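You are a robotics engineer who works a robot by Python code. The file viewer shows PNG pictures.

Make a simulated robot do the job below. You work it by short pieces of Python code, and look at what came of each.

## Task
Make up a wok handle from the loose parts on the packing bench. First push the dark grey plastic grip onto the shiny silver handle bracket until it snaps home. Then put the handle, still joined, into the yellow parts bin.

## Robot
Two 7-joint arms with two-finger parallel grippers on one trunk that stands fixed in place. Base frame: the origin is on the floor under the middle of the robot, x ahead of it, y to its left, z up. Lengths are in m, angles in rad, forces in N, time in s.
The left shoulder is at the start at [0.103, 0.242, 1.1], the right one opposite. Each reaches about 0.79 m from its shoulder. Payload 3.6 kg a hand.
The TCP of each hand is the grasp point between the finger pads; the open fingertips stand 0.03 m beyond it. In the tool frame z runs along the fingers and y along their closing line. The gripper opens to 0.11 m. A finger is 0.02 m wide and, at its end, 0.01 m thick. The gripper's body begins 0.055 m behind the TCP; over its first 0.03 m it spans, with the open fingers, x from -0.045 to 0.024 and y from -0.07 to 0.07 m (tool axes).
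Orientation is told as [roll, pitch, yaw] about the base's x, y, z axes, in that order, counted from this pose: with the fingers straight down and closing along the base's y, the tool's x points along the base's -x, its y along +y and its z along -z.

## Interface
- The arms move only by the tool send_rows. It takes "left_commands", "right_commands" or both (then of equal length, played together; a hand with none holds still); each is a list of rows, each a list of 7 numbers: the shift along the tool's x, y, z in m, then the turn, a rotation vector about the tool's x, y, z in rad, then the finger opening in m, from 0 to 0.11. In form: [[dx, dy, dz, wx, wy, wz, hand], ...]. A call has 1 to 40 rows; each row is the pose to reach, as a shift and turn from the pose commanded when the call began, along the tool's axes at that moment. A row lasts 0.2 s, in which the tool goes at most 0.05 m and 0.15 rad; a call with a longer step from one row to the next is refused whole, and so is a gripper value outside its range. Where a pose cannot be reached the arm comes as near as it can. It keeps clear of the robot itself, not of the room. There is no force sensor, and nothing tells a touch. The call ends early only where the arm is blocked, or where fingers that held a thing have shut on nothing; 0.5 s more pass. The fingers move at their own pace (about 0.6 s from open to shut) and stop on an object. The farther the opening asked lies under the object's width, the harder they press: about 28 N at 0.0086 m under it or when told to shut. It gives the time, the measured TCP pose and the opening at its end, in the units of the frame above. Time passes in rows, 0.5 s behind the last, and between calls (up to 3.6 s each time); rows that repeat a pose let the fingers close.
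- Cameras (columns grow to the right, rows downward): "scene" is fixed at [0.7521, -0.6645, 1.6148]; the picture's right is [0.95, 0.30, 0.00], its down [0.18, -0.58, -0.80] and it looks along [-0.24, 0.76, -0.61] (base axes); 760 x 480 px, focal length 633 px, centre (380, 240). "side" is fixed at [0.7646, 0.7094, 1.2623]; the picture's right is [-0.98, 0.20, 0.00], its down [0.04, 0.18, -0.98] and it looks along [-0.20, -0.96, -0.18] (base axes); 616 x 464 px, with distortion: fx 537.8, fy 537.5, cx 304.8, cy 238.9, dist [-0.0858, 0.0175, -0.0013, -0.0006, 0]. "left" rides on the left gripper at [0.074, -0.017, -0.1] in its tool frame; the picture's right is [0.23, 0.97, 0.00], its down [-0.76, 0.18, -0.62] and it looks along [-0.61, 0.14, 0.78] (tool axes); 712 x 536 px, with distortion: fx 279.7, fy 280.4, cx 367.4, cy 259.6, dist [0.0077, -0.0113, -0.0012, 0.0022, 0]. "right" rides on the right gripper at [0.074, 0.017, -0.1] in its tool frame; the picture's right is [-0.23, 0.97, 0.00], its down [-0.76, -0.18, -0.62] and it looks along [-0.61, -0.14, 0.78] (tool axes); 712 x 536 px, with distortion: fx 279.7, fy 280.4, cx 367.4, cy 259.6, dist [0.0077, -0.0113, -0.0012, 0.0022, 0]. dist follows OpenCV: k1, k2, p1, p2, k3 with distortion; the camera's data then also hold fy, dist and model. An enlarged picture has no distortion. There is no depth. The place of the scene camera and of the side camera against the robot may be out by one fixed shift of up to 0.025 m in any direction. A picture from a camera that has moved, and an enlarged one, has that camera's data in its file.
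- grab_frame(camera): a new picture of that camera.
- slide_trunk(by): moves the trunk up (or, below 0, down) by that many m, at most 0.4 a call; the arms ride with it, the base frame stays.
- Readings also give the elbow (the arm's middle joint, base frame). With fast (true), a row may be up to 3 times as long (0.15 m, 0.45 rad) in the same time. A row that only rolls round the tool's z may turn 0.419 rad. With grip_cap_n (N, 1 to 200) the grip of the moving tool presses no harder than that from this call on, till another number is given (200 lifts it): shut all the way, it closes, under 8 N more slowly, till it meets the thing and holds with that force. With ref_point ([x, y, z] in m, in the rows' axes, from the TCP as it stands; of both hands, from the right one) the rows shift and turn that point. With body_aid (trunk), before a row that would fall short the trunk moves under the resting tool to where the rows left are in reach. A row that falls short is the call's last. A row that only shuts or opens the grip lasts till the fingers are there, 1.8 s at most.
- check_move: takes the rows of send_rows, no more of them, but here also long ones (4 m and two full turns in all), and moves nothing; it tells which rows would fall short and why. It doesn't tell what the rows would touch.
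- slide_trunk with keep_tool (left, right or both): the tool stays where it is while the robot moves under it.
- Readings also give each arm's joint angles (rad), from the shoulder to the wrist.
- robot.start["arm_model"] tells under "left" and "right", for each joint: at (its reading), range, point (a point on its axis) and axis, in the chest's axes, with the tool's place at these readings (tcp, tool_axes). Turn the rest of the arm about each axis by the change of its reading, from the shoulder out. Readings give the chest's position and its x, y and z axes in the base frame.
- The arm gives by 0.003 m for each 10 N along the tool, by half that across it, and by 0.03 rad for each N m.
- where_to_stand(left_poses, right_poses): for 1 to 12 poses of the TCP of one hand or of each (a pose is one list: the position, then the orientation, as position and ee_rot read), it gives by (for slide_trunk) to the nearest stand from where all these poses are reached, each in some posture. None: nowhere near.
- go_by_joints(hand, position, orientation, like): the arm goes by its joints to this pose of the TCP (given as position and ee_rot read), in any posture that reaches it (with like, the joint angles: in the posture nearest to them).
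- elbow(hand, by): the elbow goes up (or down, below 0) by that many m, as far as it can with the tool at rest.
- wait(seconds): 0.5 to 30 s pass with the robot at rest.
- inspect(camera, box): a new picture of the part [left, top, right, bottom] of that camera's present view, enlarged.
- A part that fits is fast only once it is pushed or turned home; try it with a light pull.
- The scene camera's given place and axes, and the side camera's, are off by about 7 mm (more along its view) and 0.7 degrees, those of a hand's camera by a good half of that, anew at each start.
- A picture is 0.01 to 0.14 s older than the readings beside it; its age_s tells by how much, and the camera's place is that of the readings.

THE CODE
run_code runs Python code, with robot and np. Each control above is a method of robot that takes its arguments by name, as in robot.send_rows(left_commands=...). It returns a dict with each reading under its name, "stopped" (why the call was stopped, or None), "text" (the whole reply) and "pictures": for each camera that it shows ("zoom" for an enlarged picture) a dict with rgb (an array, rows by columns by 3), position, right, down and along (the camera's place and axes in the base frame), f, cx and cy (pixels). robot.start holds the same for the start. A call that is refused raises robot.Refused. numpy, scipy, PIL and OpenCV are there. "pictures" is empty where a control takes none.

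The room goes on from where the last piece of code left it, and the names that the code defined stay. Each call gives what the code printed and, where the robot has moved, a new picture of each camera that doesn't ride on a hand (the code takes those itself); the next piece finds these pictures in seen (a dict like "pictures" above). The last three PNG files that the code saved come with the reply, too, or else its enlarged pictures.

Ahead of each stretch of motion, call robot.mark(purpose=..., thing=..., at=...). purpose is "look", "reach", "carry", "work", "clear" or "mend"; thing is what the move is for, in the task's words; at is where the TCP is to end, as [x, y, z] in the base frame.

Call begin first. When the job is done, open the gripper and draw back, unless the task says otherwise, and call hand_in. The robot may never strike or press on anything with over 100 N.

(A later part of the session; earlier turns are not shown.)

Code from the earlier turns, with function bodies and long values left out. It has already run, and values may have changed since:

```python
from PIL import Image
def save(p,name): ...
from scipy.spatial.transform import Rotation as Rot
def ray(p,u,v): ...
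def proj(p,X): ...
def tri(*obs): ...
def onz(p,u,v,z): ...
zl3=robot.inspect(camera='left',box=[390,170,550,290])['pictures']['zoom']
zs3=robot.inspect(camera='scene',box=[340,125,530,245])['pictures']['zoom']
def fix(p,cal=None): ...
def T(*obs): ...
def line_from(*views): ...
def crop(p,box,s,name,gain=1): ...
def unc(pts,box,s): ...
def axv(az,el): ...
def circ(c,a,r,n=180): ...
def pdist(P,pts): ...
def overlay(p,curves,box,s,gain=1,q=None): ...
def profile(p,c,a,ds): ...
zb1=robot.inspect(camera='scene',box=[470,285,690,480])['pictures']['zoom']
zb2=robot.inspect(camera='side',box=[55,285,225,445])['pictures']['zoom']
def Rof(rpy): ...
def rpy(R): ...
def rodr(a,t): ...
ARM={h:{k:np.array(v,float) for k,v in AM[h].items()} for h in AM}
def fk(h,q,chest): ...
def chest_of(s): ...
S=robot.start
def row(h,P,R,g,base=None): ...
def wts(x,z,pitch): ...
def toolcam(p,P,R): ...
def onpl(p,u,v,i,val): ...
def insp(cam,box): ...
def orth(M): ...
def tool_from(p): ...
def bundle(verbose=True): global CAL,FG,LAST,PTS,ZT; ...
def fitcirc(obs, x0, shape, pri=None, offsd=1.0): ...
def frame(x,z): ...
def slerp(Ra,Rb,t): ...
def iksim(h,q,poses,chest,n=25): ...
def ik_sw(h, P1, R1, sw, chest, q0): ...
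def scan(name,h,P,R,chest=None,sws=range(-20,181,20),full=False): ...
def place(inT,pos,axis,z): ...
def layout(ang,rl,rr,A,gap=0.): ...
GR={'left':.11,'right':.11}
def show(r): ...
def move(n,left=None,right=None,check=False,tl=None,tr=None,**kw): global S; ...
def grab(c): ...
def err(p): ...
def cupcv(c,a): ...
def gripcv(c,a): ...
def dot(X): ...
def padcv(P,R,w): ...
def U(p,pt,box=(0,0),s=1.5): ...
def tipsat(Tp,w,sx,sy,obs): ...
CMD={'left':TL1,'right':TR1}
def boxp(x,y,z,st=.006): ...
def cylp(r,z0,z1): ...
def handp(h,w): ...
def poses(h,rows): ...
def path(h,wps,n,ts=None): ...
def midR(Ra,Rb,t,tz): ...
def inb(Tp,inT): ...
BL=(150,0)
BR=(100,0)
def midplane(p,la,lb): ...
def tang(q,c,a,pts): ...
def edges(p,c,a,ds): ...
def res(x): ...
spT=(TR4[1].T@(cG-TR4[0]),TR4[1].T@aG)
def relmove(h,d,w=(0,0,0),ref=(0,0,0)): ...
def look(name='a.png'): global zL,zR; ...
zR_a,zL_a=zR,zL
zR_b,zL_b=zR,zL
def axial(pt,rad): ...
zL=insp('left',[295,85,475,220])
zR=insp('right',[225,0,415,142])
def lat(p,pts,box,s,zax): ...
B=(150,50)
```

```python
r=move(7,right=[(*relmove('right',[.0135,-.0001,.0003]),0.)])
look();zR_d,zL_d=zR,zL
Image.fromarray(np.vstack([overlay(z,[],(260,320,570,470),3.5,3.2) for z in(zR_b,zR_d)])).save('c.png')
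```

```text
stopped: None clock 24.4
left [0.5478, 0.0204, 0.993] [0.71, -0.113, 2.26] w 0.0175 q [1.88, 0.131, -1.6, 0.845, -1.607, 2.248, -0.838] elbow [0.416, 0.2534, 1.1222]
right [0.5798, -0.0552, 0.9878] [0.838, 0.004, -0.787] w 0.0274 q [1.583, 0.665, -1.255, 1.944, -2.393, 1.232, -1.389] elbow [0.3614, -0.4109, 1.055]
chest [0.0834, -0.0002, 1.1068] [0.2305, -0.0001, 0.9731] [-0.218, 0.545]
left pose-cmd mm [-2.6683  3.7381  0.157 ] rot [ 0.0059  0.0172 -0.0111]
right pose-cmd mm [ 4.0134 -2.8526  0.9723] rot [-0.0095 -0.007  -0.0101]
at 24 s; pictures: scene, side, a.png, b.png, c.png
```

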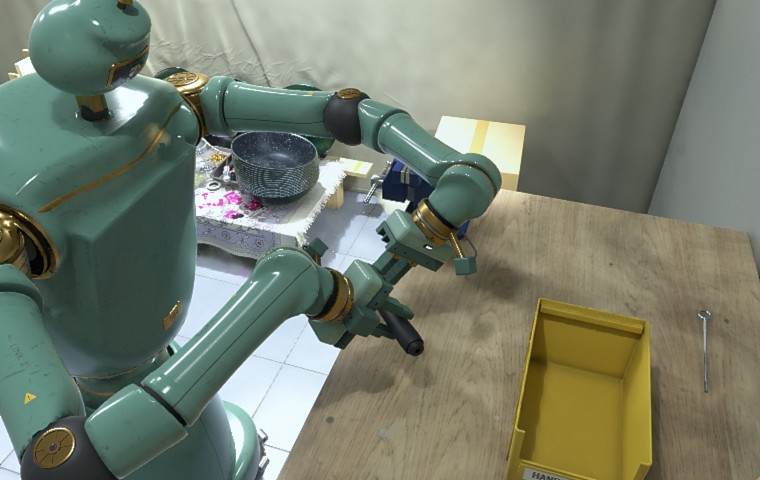

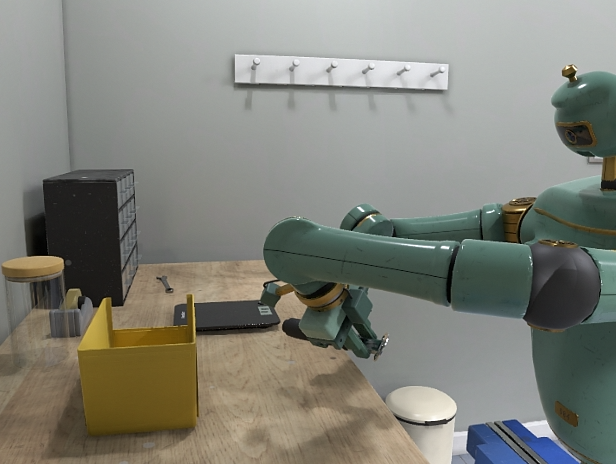

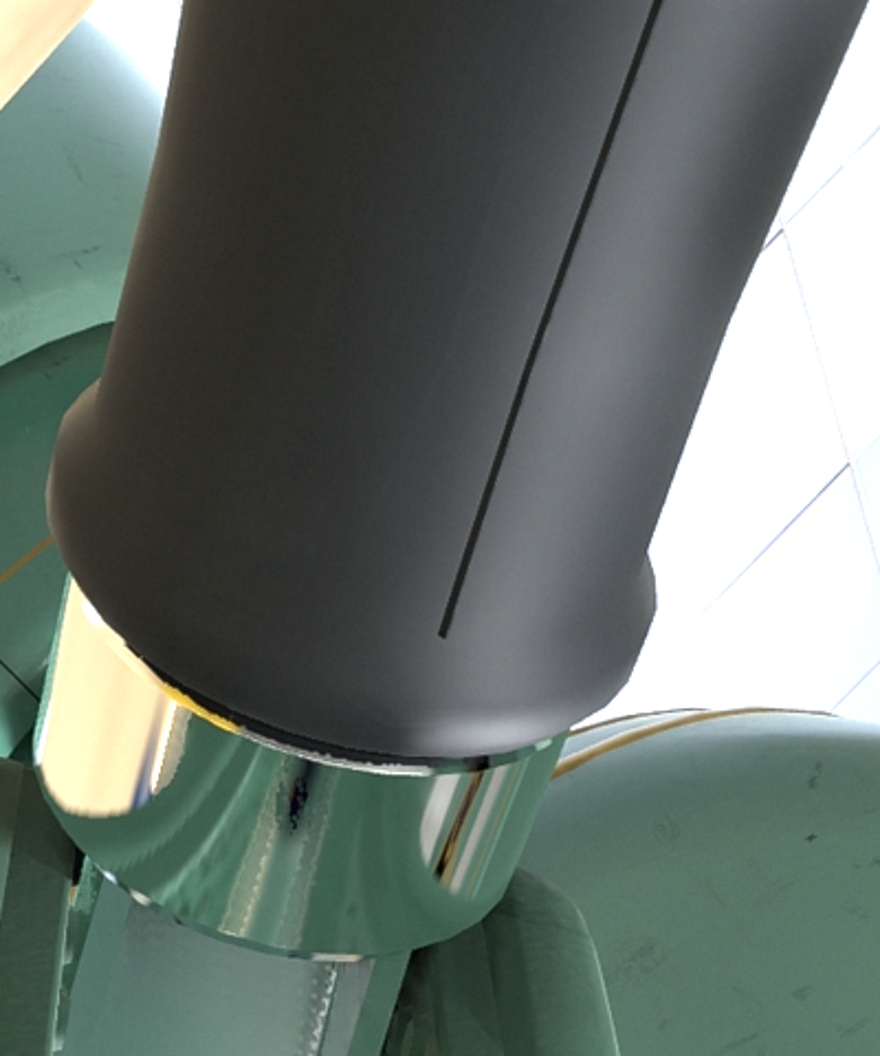

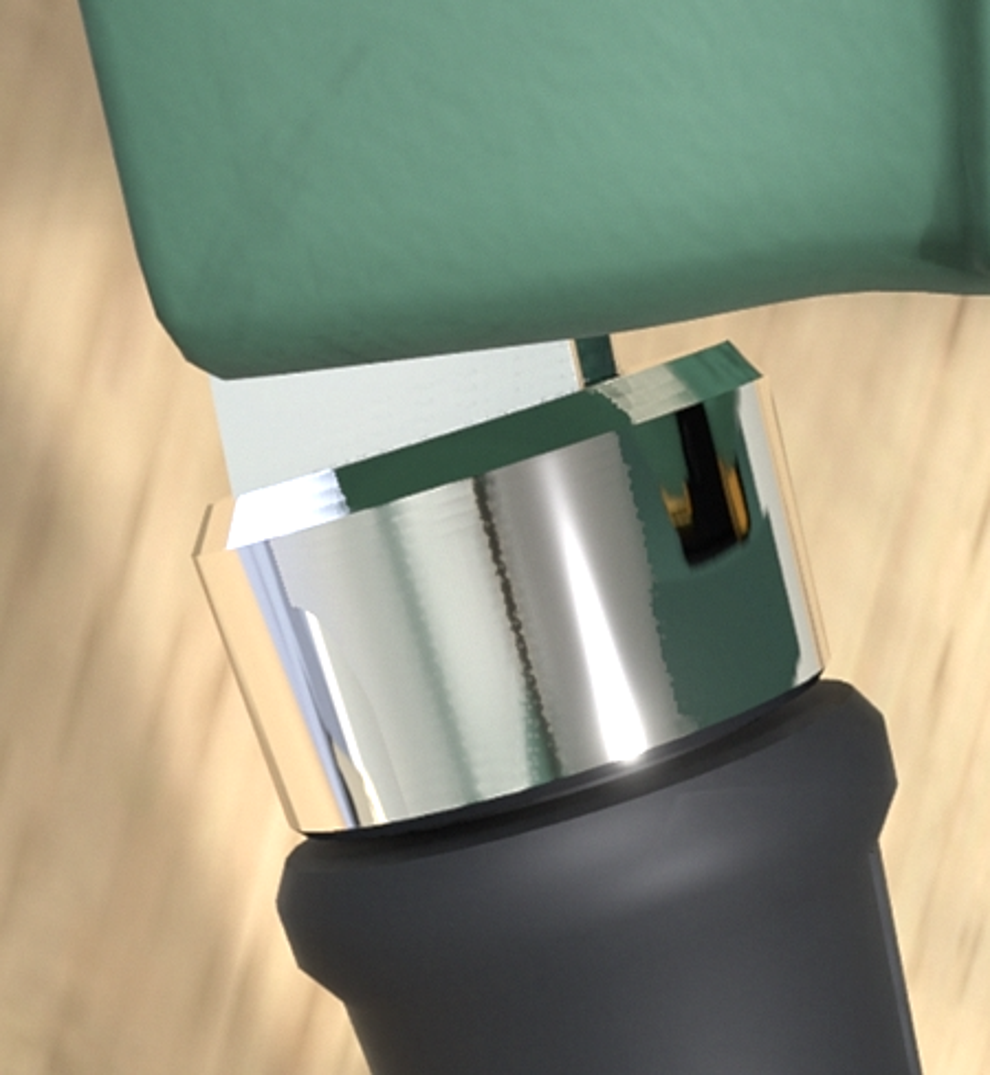

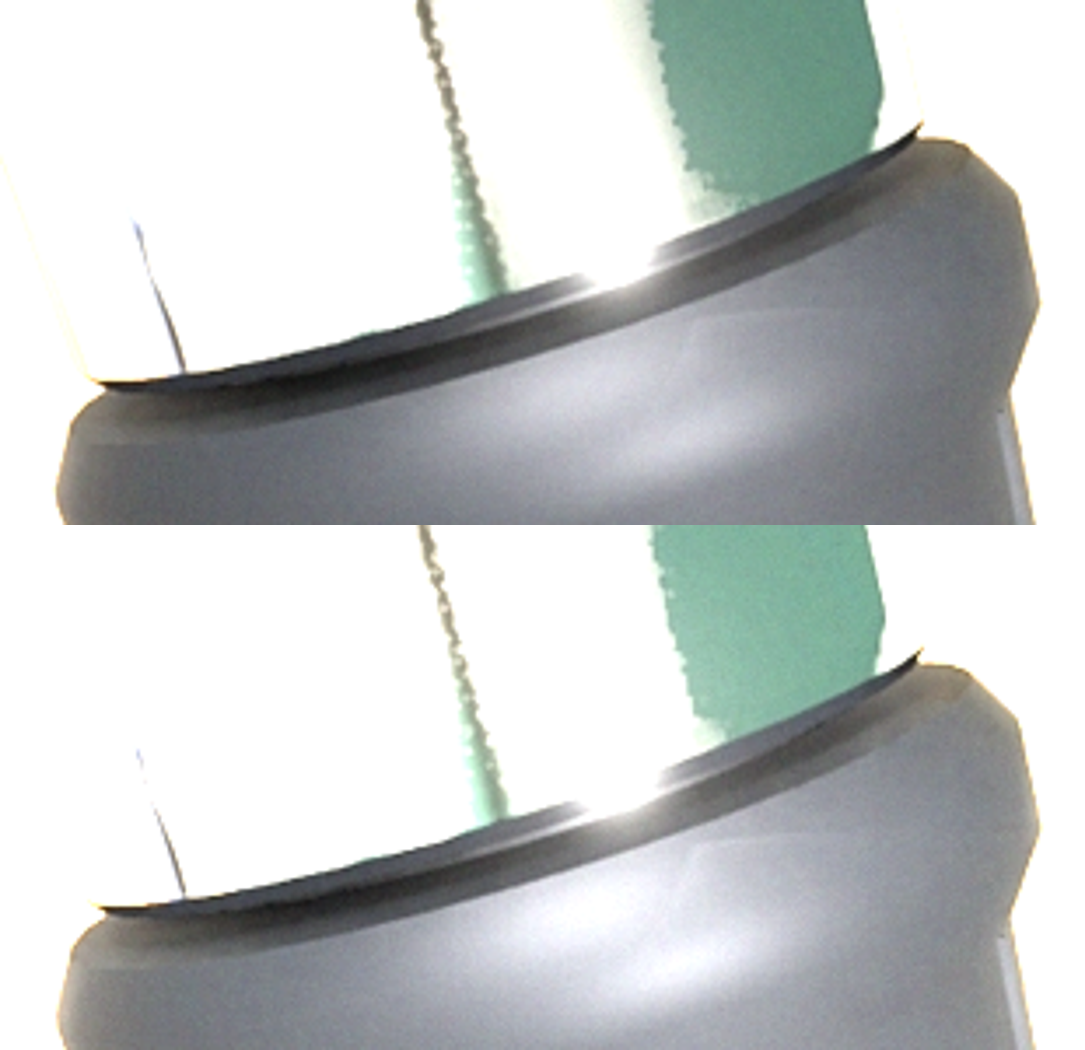

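```python
robot.mark(purpose='work',thing='light pull on the grip to check that it has snapped onto the bracket',at=relmove('right',[-.0135,0,0])[0].tolist())
r=move(6,right=[(*relmove('right',[-.012,0,0]),0.)])
look();zR_e,zL_e=zR,zL
```

```text
stopped: None clock 25.9
left [0.5476, 0.0186, 0.9939] [0.707, -0.102, 2.272] w 0.0174 q [1.876, 0.126, -1.592, 0.838, -1.606, 2.231, -0.826] elbow [0.4131, 0.2513, 1.1252]
right [0.5838, -0.0575, 0.9864] [0.839, 0.016, -0.778] w 0.0274 q [1.576, 0.67, -1.248, 1.925, -2.36, 1.211, -1.419] elbow [0.3573, -0.4147, 1.0532]
chest [0.0834, -0.0002, 1.1067] [0.2306, -0.0001, 0.9731] [-0.218, 0.545]
left pose-cmd mm [0.6606 1.4818 0.0918] rot [ 0.0001  0.0074 -0.001 ]
right pose-cmd mm [-0.836   1.6299 -0.6715] rot [-0.0007 -0.0011 -0.0002]
at 26 s; pictures: scene, side, a.png, b.png
```

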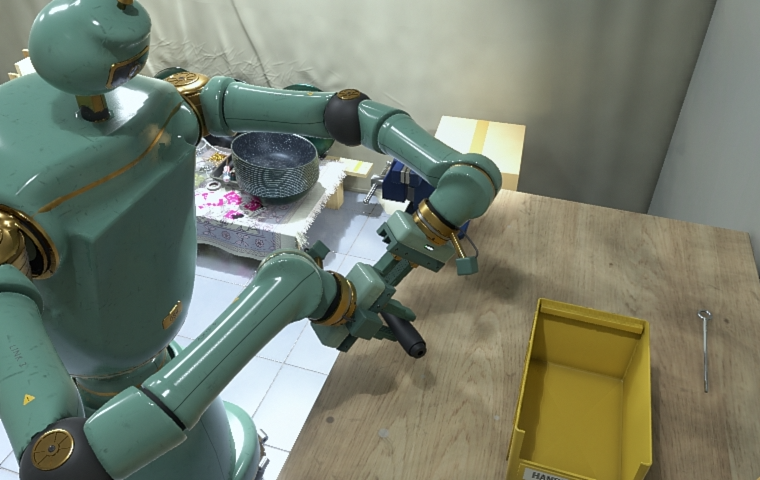

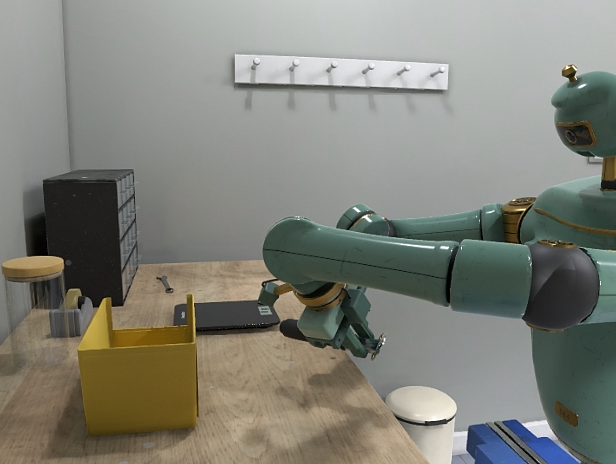

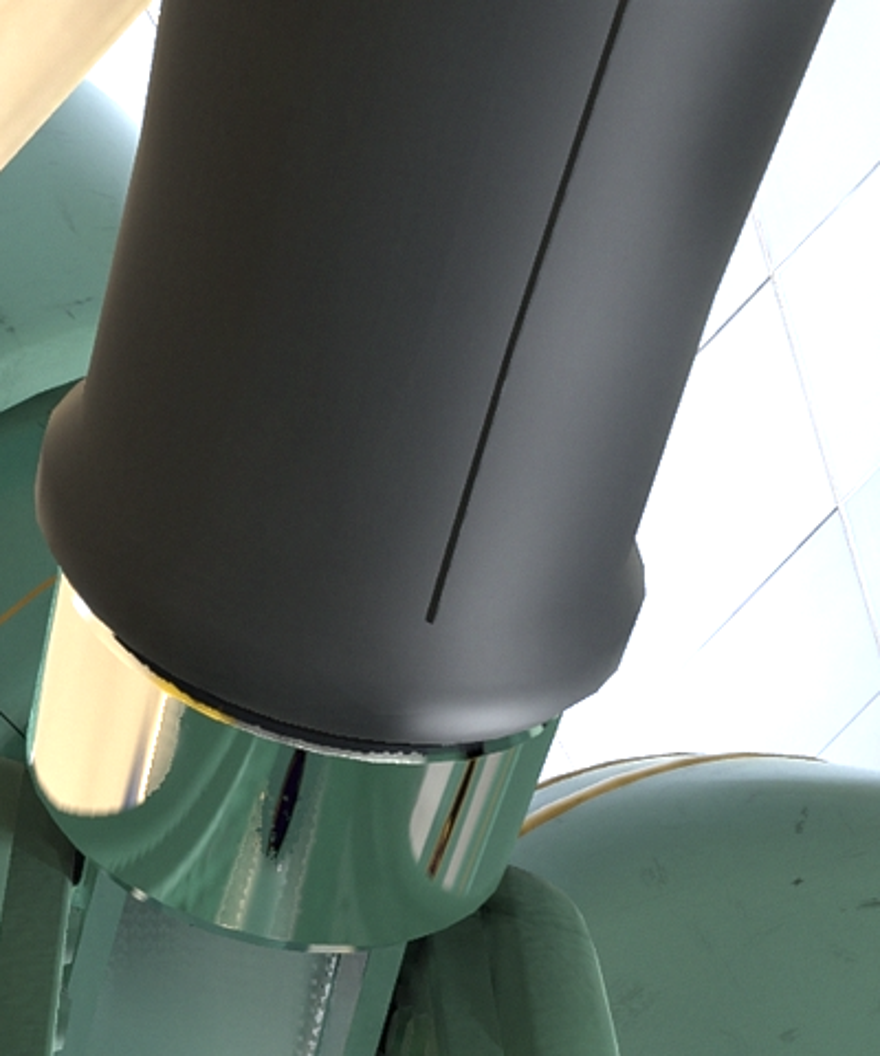

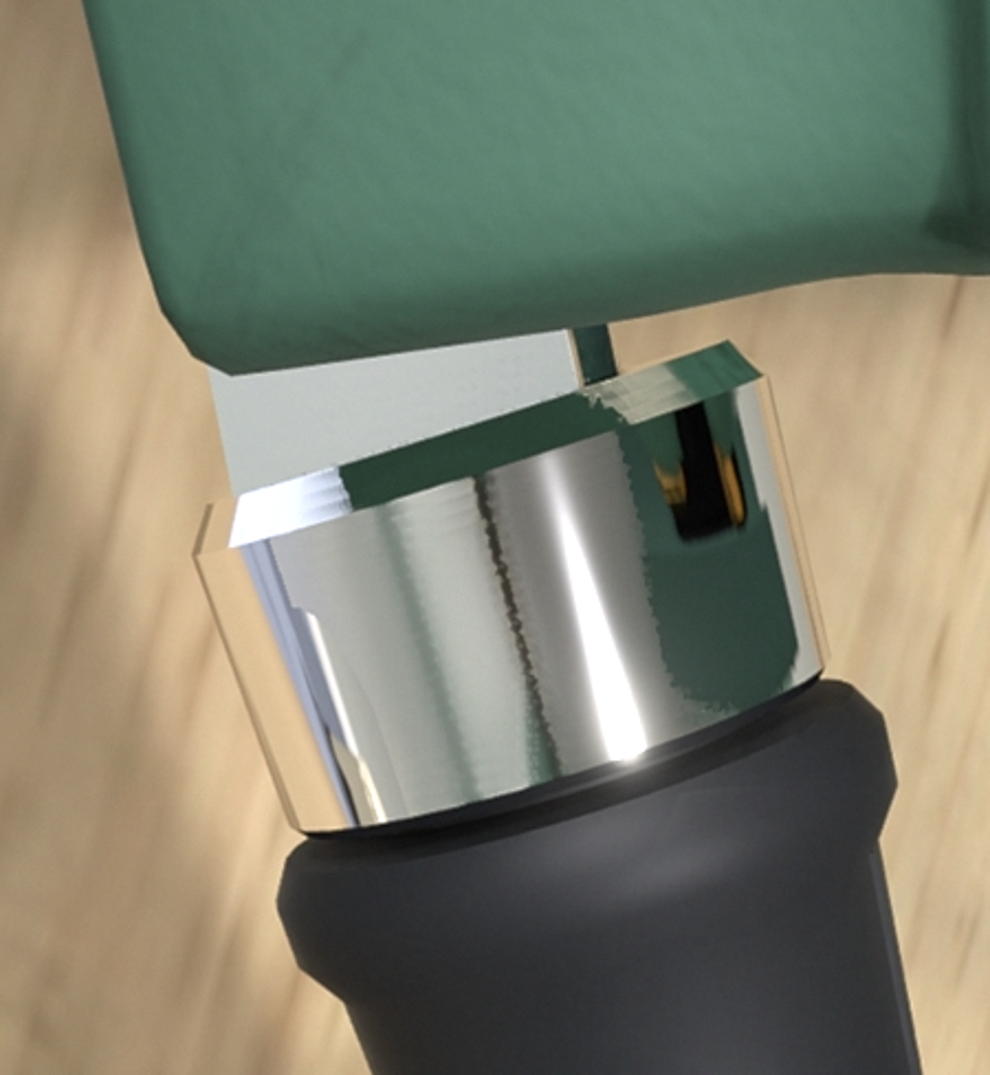

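```python
r=move(3,right=[(*relmove('right',[-.002,0,0]),0.)])
look();zR_f,zL_f=zR,zL
```

```text
stopped: None clock 26.5
left [0.5471, 0.0187, 0.9942] [0.707, -0.098, 2.269] w 0.0174 q [1.876, 0.127, -1.59, 0.841, -1.606, 2.231, -0.827] elbow [0.4153, 0.2531, 1.1241]
right [0.5862, -0.0599, 0.9862] [0.838, 0.017, -0.78] w 0.0274 q [1.576, 0.674, -1.246, 1.918, -2.351, 1.208, -1.428] elbow [0.3596, -0.4154, 1.0531]
chest [0.0833, -0.0002, 1.1068] [0.2305, -0.0001, 0.9731] [-0.218, 0.545]
left pose-cmd mm [-0.5421  3.4388 -0.7408] rot [-0.0025  0.0046 -0.0046]
right pose-cmd mm [-0.8213  0.2219  0.388 ] rot [-0.0006 -0.0003 -0.0004]
at 27 s; pictures: scene, side, a.png, b.png
```

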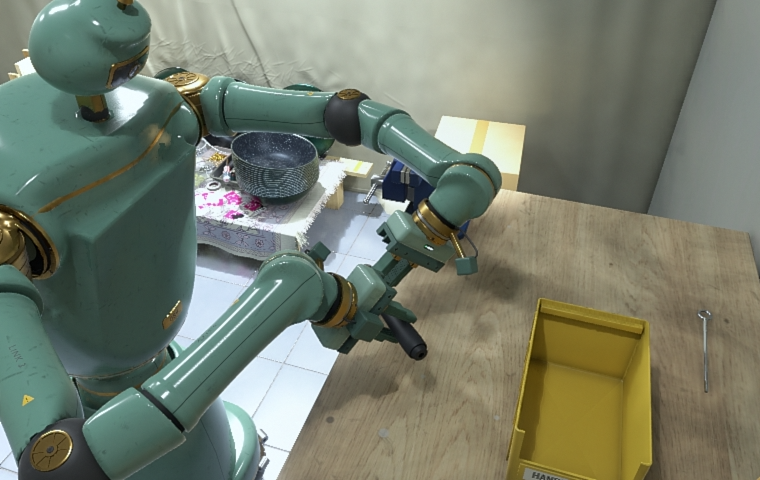

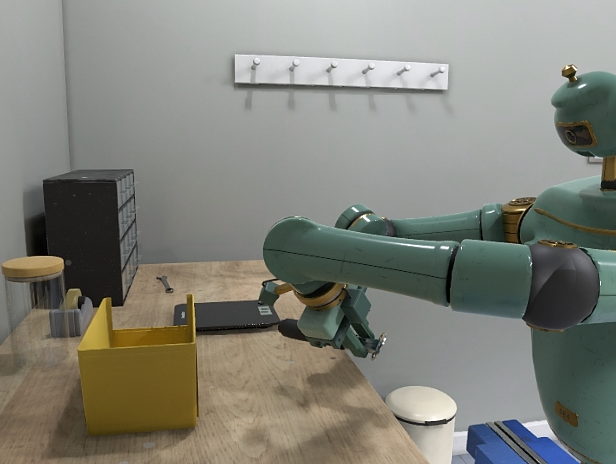

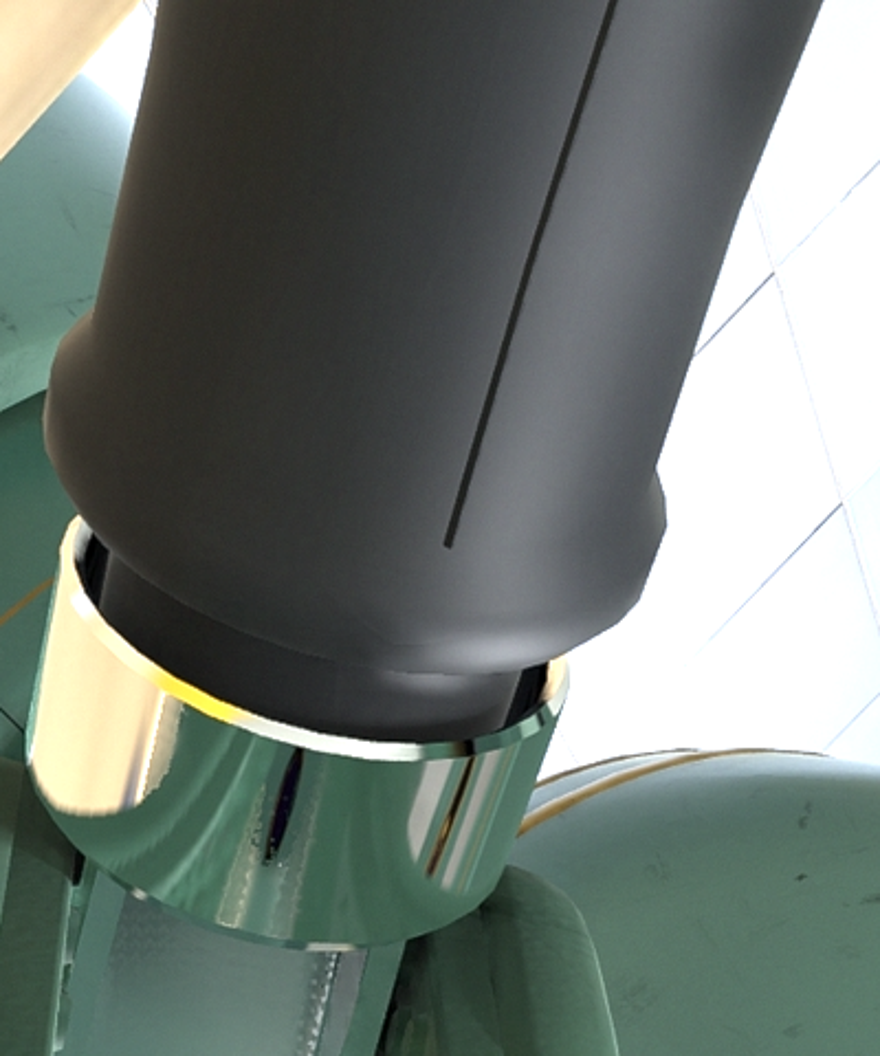

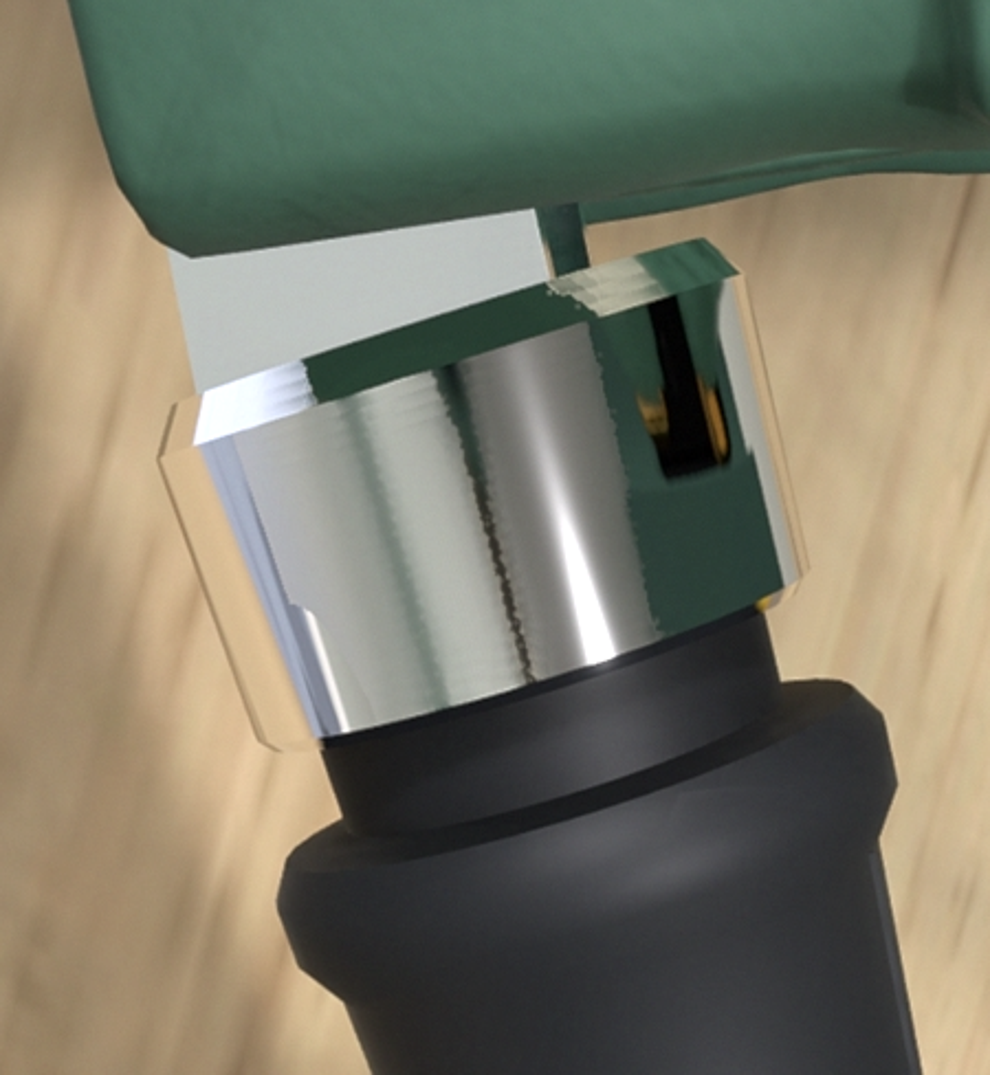

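```python
robot.mark(purpose='mend',thing='draw the dark grey plastic grip clear of the bracket, as the pull freed it',at=relmove('right',[-.02,0,0])[0].tolist())
r=move(4,right=[(*relmove('right',[-.02,0,0]),0.)])
robot.mark(purpose='work',thing='push the dark grey plastic grip onto the silver handle bracket until it snaps home',at=relmove('right',[.0335,0,0])[0].tolist())
r=move(13,right=[(*relmove('right',[.0335,0,0]),0.)])
look();zR_g,zL_g=zR,zL
```

```text
stopped: None clock 27.6
left [0.5473, 0.0187, 0.9941] [0.707, -0.098, 2.269] w 0.0174 q [1.878, 0.127, -1.59, 0.84, -1.606, 2.231, -0.827] elbow [0.4153, 0.2531, 1.1241]
right [0.601, -0.0732, 0.9863] [0.84, 0.017, -0.778] w 0.0274 q [1.574, 0.688, -1.236, 1.862, -2.297, 1.18, -1.496] elbow [0.3554, -0.4178, 1.0527]
chest [0.0834, -0.0003, 1.1067] [0.2305, -0.0002, 0.9731] [-0.218, 0.545]
stopped: None clock 30.3
left [0.5463, 0.0195, 0.993] [0.71, -0.112, 2.262] w 0.0175 q [1.88, 0.131, -1.599, 0.845, -1.607, 2.246, -0.836] elbow [0.4133, 0.2494, 1.1235]
right [0.579, -0.0552, 0.9871] [0.837, 0.007, -0.786] w 0.0274 q [1.585, 0.665, -1.255, 1.944, -2.393, 1.23, -1.388] elbow [0.3594, -0.4106, 1.0549]
chest [0.0833, -0.0002, 1.1068] [0.2305, -0.0001, 0.9731] [-0.218, 0.545]
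left pose-cmd mm [-2.98    4.5212 -0.2238] rot [ 0.006   0.0156 -0.0109]
right pose-cmd mm [ 3.8849 -3.8668  1.8199] rot [-0.0076 -0.0076 -0.0124]
at 30 s; pictures: scene, side, a.png, b.png
```

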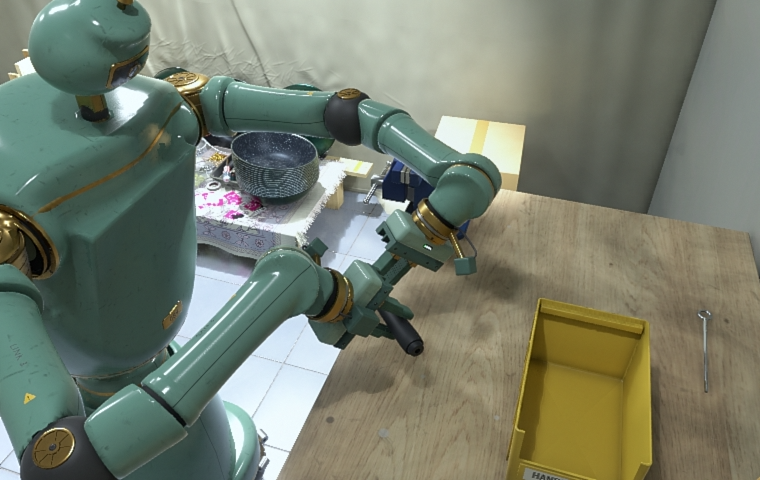

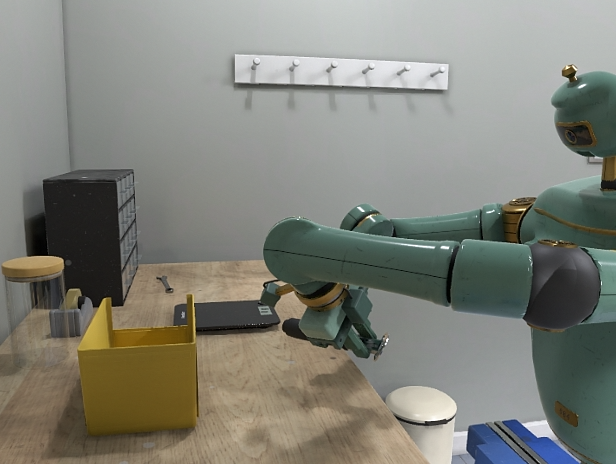

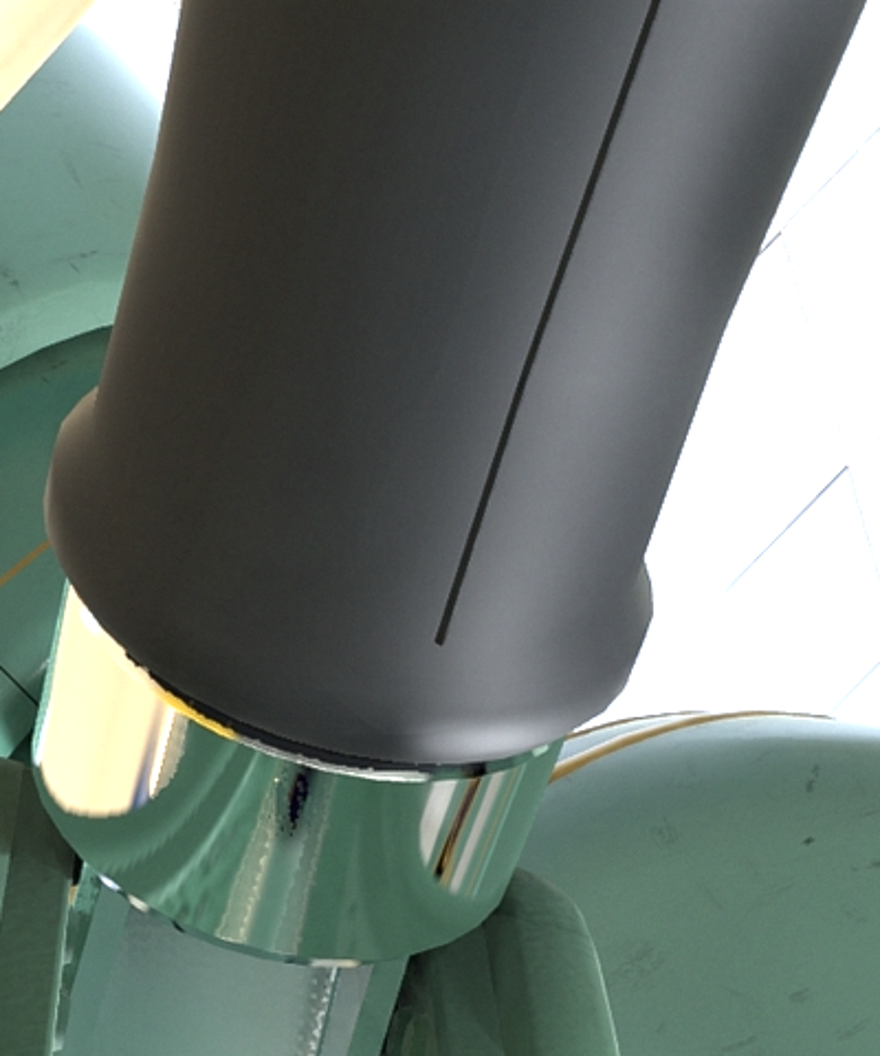

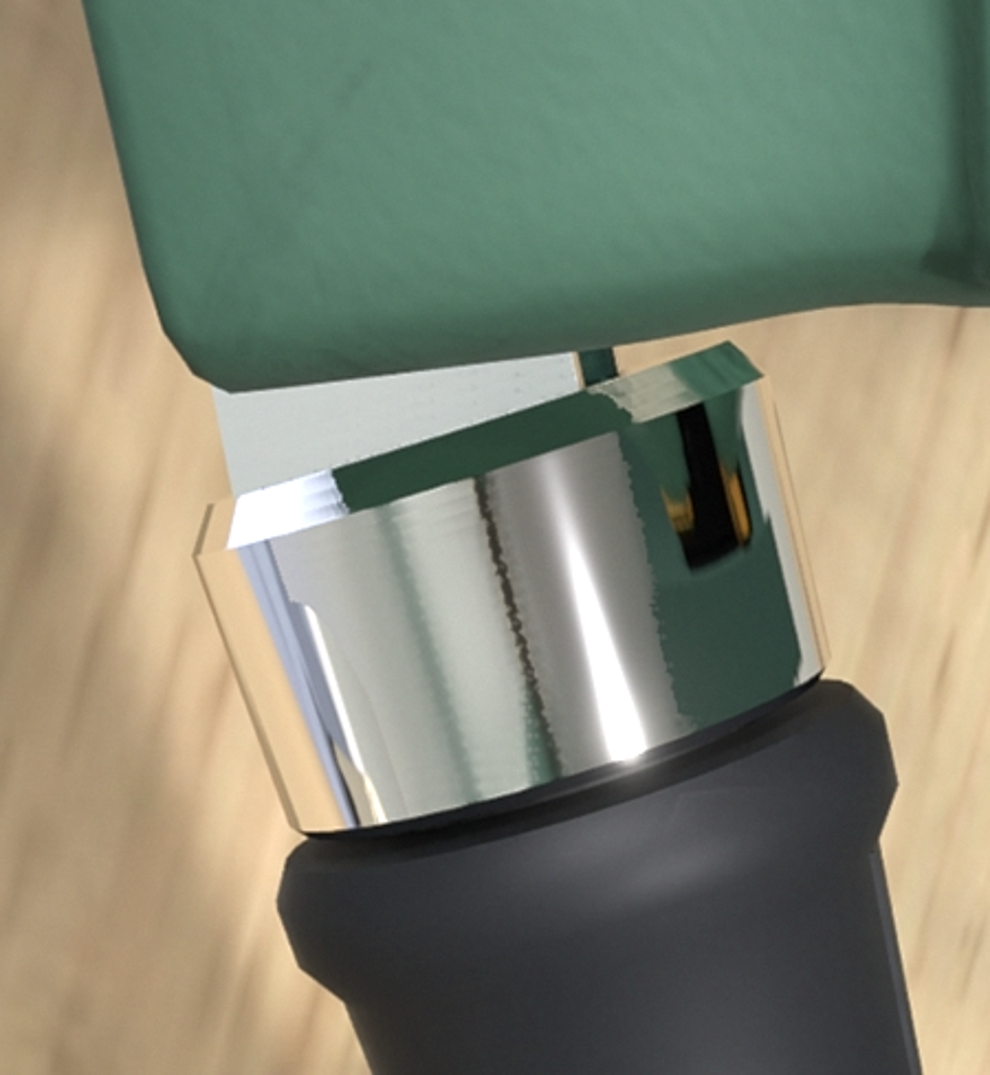

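```python
robot.mark(purpose='work',thing='light pull on the grip to check that it has snapped onto the bracket',at=relmove('right',[-.0111,0,0])[0].tolist())
r=move(7,right=[(*relmove('right',[-.0111,0,0]),0.)])
look();zR_h,zL_h=zR,zL
```

```text
stopped: None clock 31.9
left [0.5486, 0.0183, 0.9931] [0.708, -0.102, 2.271] w 0.0174 q [1.876, 0.126, -1.592, 0.838, -1.606, 2.231, -0.826] elbow [0.4131, 0.2499, 1.1223]
right [0.5838, -0.0579, 0.9869] [0.841, 0.016, -0.776] w 0.0274 q [1.578, 0.67, -1.25, 1.925, -2.36, 1.211, -1.417] elbow [0.3596, -0.4121, 1.0526]
chest [0.0834, -0.0002, 1.1068] [0.2305, -0.0001, 0.9731] [-0.218, 0.545]
left pose-cmd mm [-0.2887  2.5844 -1.2068] rot [ 0.0006  0.0064 -0.0007]
right pose-cmd mm [-1.6907  1.6875 -0.0507] rot [ 0.0004 -0.0004  0.0024]
at 32 s; pictures: scene, side, a.png, b.png
```

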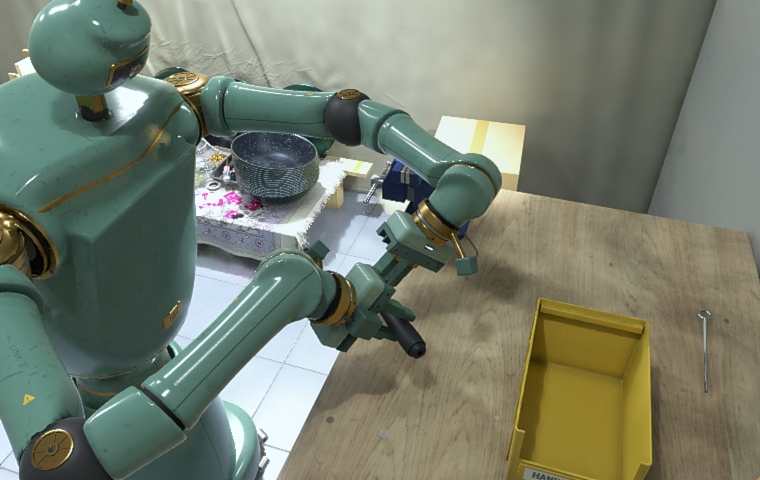

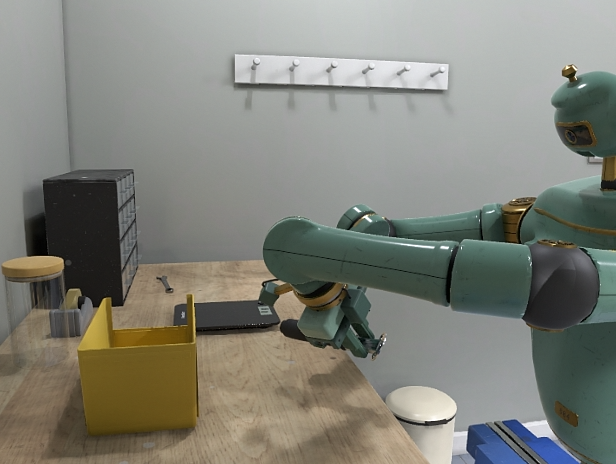

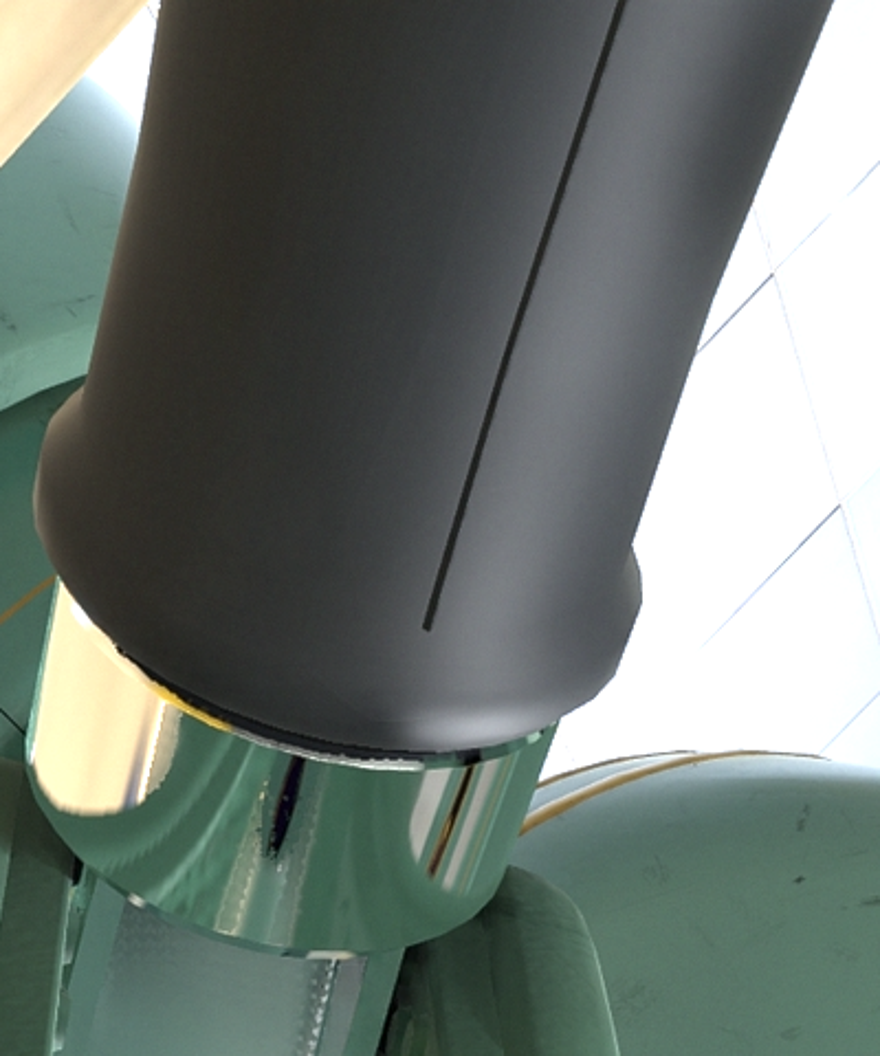

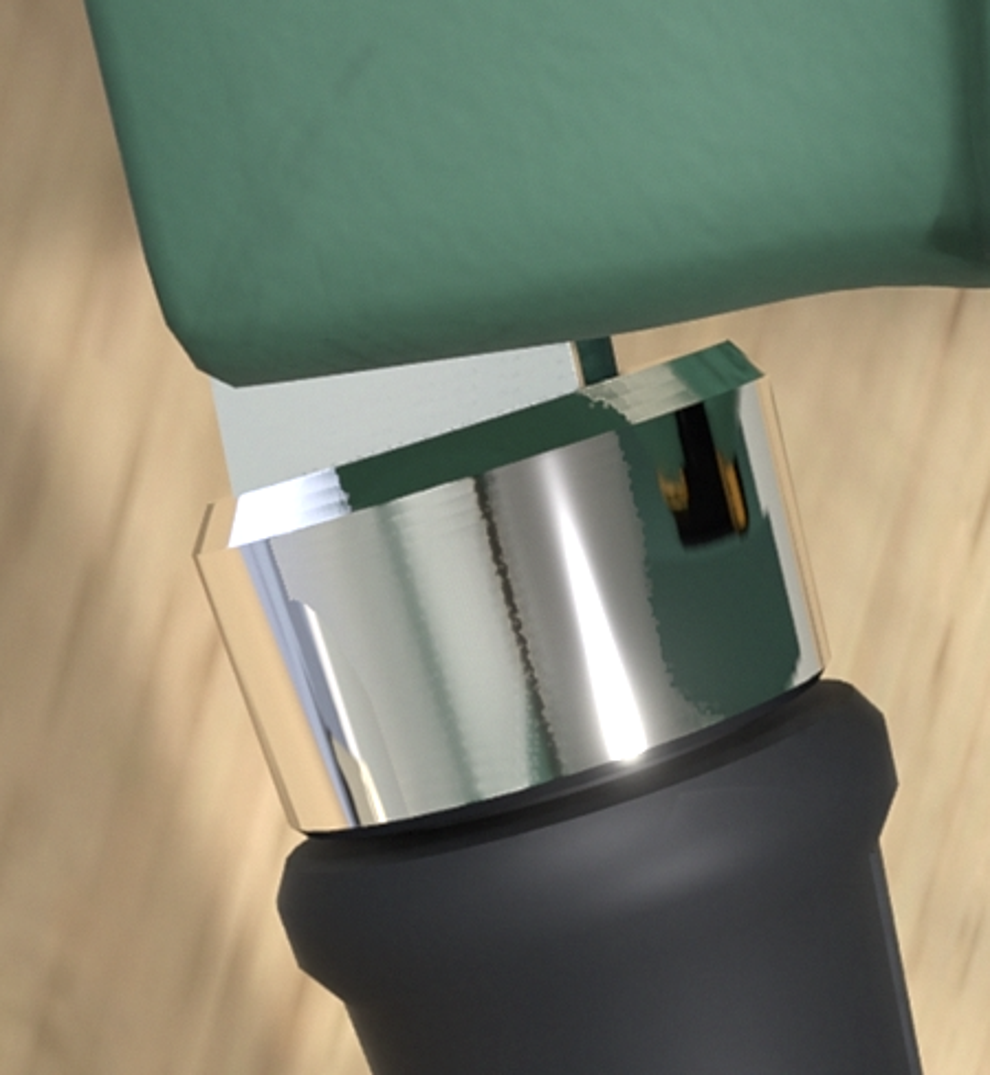

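```python
print('bin back near',T((zb1,280,33),(zb2,470,165)))
print('bin back far',T((zb1,549,88),(zb2,134,186)))
print('bin front near',T((zb1,244,361),(zb2,447,26)))
print('bin front far',T((zb1,529,440),(zb2,232,37)))
print('front low lip near',T((zb1,232,430),(zb2,449,114)))
print('floor back far',onz(fix(zb1),485,236,ZT+.003),'floor back near',onz(fix(zb1),258,184,ZT+.003))
print('vise',PTS['v3'],PTS['v4'],PTS['v1'],T((zl3,389,104),(zs3,169,296)),T((zl3,325,231),(zs3,208,231)))
ps=grab('side');pc=grab('scene');qs=fix(ps)
ch=chest_of(S)
def bowed(th):
    R=Rot.from_euler('y',th).as_matrix();return (np.array([0,0,.667])+R@[0,0,.365],R)
for n,uv,y in(('forehead',(551,100),0),('knob',(566,68),0),('face',(556,130),0),('chin',(578,156),0),('chest top',(531,250),-.05),('chest',(532,350),-.05),('belly',(545,420),-.03)):
    X=onpl(qs,*uv,1,y);c=ch[1].T@(X-ch[0]);print(n,X,c,[(bowed(np.radians(t))[0]+bowed(np.radians(t))[1]@c).round(3) for t in(36,48,51)])
for t in (21,36,43,48,51): c=bowed(np.radians(t));print(t,c[0]+c[1]@ARM['right']['point'][1])
spT=(spT[0],spT[1])
def binpose(x,z,phi,y=-.12,pit=0.):
    u=np.array([0,np.cos(pit),np.sin(pit)]);zz=[np.sin(np.radians(phi)),0,-np.cos(np.radians(phi))]
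    return place((spT[0]-spT[0][0]*spT[1],spT[1]),[x,y,z],u,zz)
for t in (48,):
  for a in((.72,1.04,50),(.84,1.045,48),(.875,.98,33),(.877,.90,15)):
    print(a);scan(str(t),'right',*binpose(*a),chest=bowed(np.radians(t)),sws=range(20,161,20),full=True)
```

```text
bin back near (array([0.7764, 0.0357, 1.0035]), [0.0005, 0.0005])
bin back far (array([0.9241, 0.0362, 1.0046]), [0.0003, 0.0003])
bin front near (array([ 0.7871, -0.1962,  1.0049]), [0.0001, 0.0001])
bin front far (array([ 0.9133, -0.1976,  1.0042]), [0.0, 0.0])
front low lip near (array([ 0.7884, -0.1948,  0.9485]), [0.0011, 0.0011])
floor back far [0.9186 0.0307 0.8831] floor back near [0.7834 0.0293 0.8831]
vise [0.4263 0.2953 0.9268] [0.4262 0.4484 0.9247] [0.5067 0.3    0.8931] (array([0.447 , 0.3348, 0.9107]), [0.0005, 0.0005]) (array([0.4774, 0.3005, 0.9768]), [0.0005, 0.0005])
forehead [0.248 0.    1.333] [0.1081 0.0002 0.2581] [array([0.454, 0.   , 1.108]), array([0.535, 0.   , 1.004]), array([0.552, 0.   , 0.975])]
knob [ 0.2256 -0.      1.381 ] [0.0752 0.0002 0.2996] [array([0.451, 0.   , 1.16 ]), array([0.544, 0.   , 1.056]), array([0.564, 0.   , 1.027])]
face [0.2353 0.     1.2891] [0.1058 0.0002 0.2124] [array([0.425, 0.   , 1.072]), array([0.5  , 0.   , 0.975]), array([0.515, 0.   , 0.948])]
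chin [0.1913 0.     1.2506] [0.0719 0.0002 0.1648] [array([0.37 , 0.   , 1.053]), array([0.442, 0.   , 0.968]), array([0.457, 0.   , 0.945])]
chest top [ 0.2262 -0.05    1.0933] [ 0.1421 -0.0498  0.0198] [array([ 0.341, -0.05 ,  0.895]), array([ 0.381, -0.05 ,  0.819]), array([ 0.388, -0.05 ,  0.799])]
chest [ 0.2048 -0.05    0.9146] [ 0.1624 -0.0498 -0.159 ] [array([ 0.252, -0.05 ,  0.738]), array([ 0.262, -0.05 ,  0.684]), array([ 0.262, -0.05 ,  0.67 ])]
belly [ 0.1765 -0.03    0.7872] [ 0.1642 -0.0298 -0.2896] [array([ 0.177, -0.03 ,  0.632]), array([ 0.166, -0.03 ,  0.595]), array([ 0.162, -0.03 ,  0.587])]
21 [ 0.149  -0.2416  1.001 ]
36 [ 0.2304 -0.2416  0.951 ]
43 [ 0.2633 -0.2416  0.9209]
48 [ 0.2844 -0.2416  0.8969]
51 [ 0.296  -0.2416  0.8818]
(0.72, 1.04, 50)
   20 [-2.39  0.25 -2.49  1.84 -1.25  0.93 -0.75] 0.0 -1.24 [ 0.33 -0.3   1.2 ]
   40 [-2.6   0.44 -2.19  1.84 -1.64  1.25 -0.7 ] 0.0 -1.44 [ 0.38 -0.35  1.17]
   60 [-2.87  0.55 -1.83  1.84 -1.99  1.61 -0.78] 0.0 -1.72 [ 0.44 -0.38  1.13]
   80 [ 3.1   0.57 -1.44  1.84 -2.37  2.   -0.98] 0.0 -0.13 [ 0.5  -0.39  1.08]
   100 [ 2.8   0.49 -1.07  1.84 -2.88  2.47 -1.34] 0.0 -0.02 [ 0.54 -0.37  1.02]
   120 [ 2.57  0.32 -0.75  1.84  2.52  3.14 -2.1 ] 0.073 -0.28 [ 0.58 -0.32  0.97]
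   140 [ 2.41  0.1  -0.49  1.84  2.15  3.14 -2.37] 0.274 -0.28 [ 0.6  -0.26  0.92]
   160 [ 2.32 -0.14 -0.27  1.84  1.64  3.14 -2.79] 0.367 -0.28 [ 0.59 -0.19  0.9 ]
48 
(0.84, 1.045, 48)
   20 [-2.7   0.1  -2.58  1.34 -1.05  0.95 -1.09] 0.0 -1.55 [ 0.43 -0.26  1.18]
   40 [-2.84  0.25 -2.28  1.34 -1.49  1.17 -1.  ] 0.0 -1.69 [ 0.46 -0.3   1.15]
   60 [-3.03  0.36 -1.94  1.34 -1.88  1.44 -1.03] 0.0 -1.87 [ 0.49 -0.33  1.12]
   80 [ 3.04  0.4  -1.58  1.34 -2.26  1.73 -1.15] 0.0 -0.07 [ 0.53 -0.34  1.07]
   100 [ 2.82  0.36 -1.21  1.34 -2.68  2.03 -1.37] 0.0 0.15 [ 0.56 -0.33  1.03]
   120 [ 2.63  0.26 -0.87  1.34  3.13  2.33 -1.67] 0.0 -0.27 [ 0.58 -0.3   0.98]
   140 [ 2.49  0.1  -0.57  1.34  2.59  2.62 -2.07] 0.0 0.25 [ 0.59 -0.26  0.95]
   160 [ 2.41 -0.09 -0.29  1.34  2.02  2.84 -2.5 ] 0.0 0.03 [ 0.59 -0.21  0.92]
48 100:0.15 140:0.25 160:0.03
(0.875, 0.98, 33)
   20 [-2.95  0.01 -2.63  0.99 -0.89  1.23 -1.43] 0.0 -1.8 [ 0.49 -0.23  1.13]
   40 [-3.05  0.13 -2.31  0.99 -1.31  1.37 -1.34] 0.0 -1.9 [ 0.51 -0.26  1.11]
   60 [ 3.09  0.22 -1.98  0.99 -1.72  1.56 -1.32] 0.0 -0.13 [ 0.53 -0.28  1.08]
   80 [ 2.94  0.26 -1.63  0.99 -2.12  1.79 -1.39] 0.0 0.03 [ 0.55 -0.29  1.05]
   100 [ 2.77  0.24 -1.28  0.99 -2.55  2.03 -1.54] 0.0 0.19 [ 0.57 -0.29  1.02]
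   120 [ 2.63  0.17 -0.94  0.99 -3.01  2.27 -1.76] 0.0 -0.14 [ 0.58 -0.27  0.98]
   140 [ 2.51  0.05 -0.61  0.99  2.78  2.49 -2.04] 0.0 0.09 [ 0.59 -0.24  0.95]
   160 [ 2.44 -0.09 -0.3   0.99  2.27  2.66 -2.35] 0.0 0.2 [ 0.59 -0.2   0.94]
48 80:0.03 100:0.19 140:0.09 160:0.20
(0.877, 0.9, 15)
   20 [ 3.05 -0.08 -2.68  0.62 -0.9   1.64 -1.73] 0.0 -0.11 [ 0.55 -0.21  1.06]
   40 [ 2.99  0.01 -2.35  0.62 -1.28  1.72 -1.67] 0.0 -0.02 [ 0.56 -0.22  1.05]
   60 [ 2.9   0.06 -2.01  0.62 -1.67  1.84 -1.66] 0.0 0.07 [ 0.57 -0.24  1.03]
   80 [ 2.8   0.09 -1.67  0.62 -2.08  1.99 -1.7 ] 0.0 0.16 [ 0.57 -0.24  1.01]
   100 [ 2.7   0.08 -1.32  0.62 -2.5   2.16 -1.8 ] 0.0 0.27 [ 0.58 -0.24  0.99]
   120 [ 2.61  0.04 -0.98  0.62 -2.95  2.33 -1.95] 0.0 -0.09 [ 0.59 -0.23  0.97]
   140 [ 2.53 -0.03 -0.65  0.62  2.86  2.49 -2.14] 0.0 0.0 [ 0.59 -0.22  0.96]
   160 [ 2.49 -0.12 -0.32  0.62  2.39  2.61 -2.34] 0.0 0.25 [ 0.59 -0.2   0.95]
48 60:0.07 80:0.16 100:0.27 140:0.00 160:0.25
at 32 s; pictures: none, as the robot has not moved
```

```python
robot.mark(purpose='clear',thing='let go of the silver handle bracket',at=CMD['left'][0].tolist())
S=robot.send_rows(left_commands=[[0,0,0,0,0,0,0.],[0,0,0,0,0,0,.022],[0,0,0,0,0,0,.04],[0,0,0,0,0,0,.056]],right_commands=[[.0018,0,0,0,0,0,0.]]*4)
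CMD['right']=relmove('right',[.0018,0,0]);GR['left']=.056;show(S)
look();save(grab('right'),'c.png')
```

```text
stopped: None clock 33.0
left [0.5483, 0.0186, 0.9927] [0.708, -0.104, 2.272] w 0.0555 q [1.876, 0.129, -1.59, 0.841, -1.604, 2.229, -0.824] elbow [0.416, 0.2544, 1.1221]
right [0.5823, -0.0575, 0.9869] [0.838, 0.015, -0.777] w 0.0274 q [1.58, 0.668, -1.25, 1.927, -2.363, 1.213, -1.414] elbow [0.3587, -0.4138, 1.052]
chest [0.0834, -0.0002, 1.1068] [0.2305, -0.0001, 0.9731] [-0.218, 0.545]
left pose-cmd mm [-0.2599  3.2666  0.1049] rot [-0.0011  0.0094 -0.0005]
right pose-cmd mm [-0.1963  2.0832  0.9892] rot [-0.0021 -0.002  -0.0001]
at 33 s; pictures: scene, side, a.png, b.png, c.png
```

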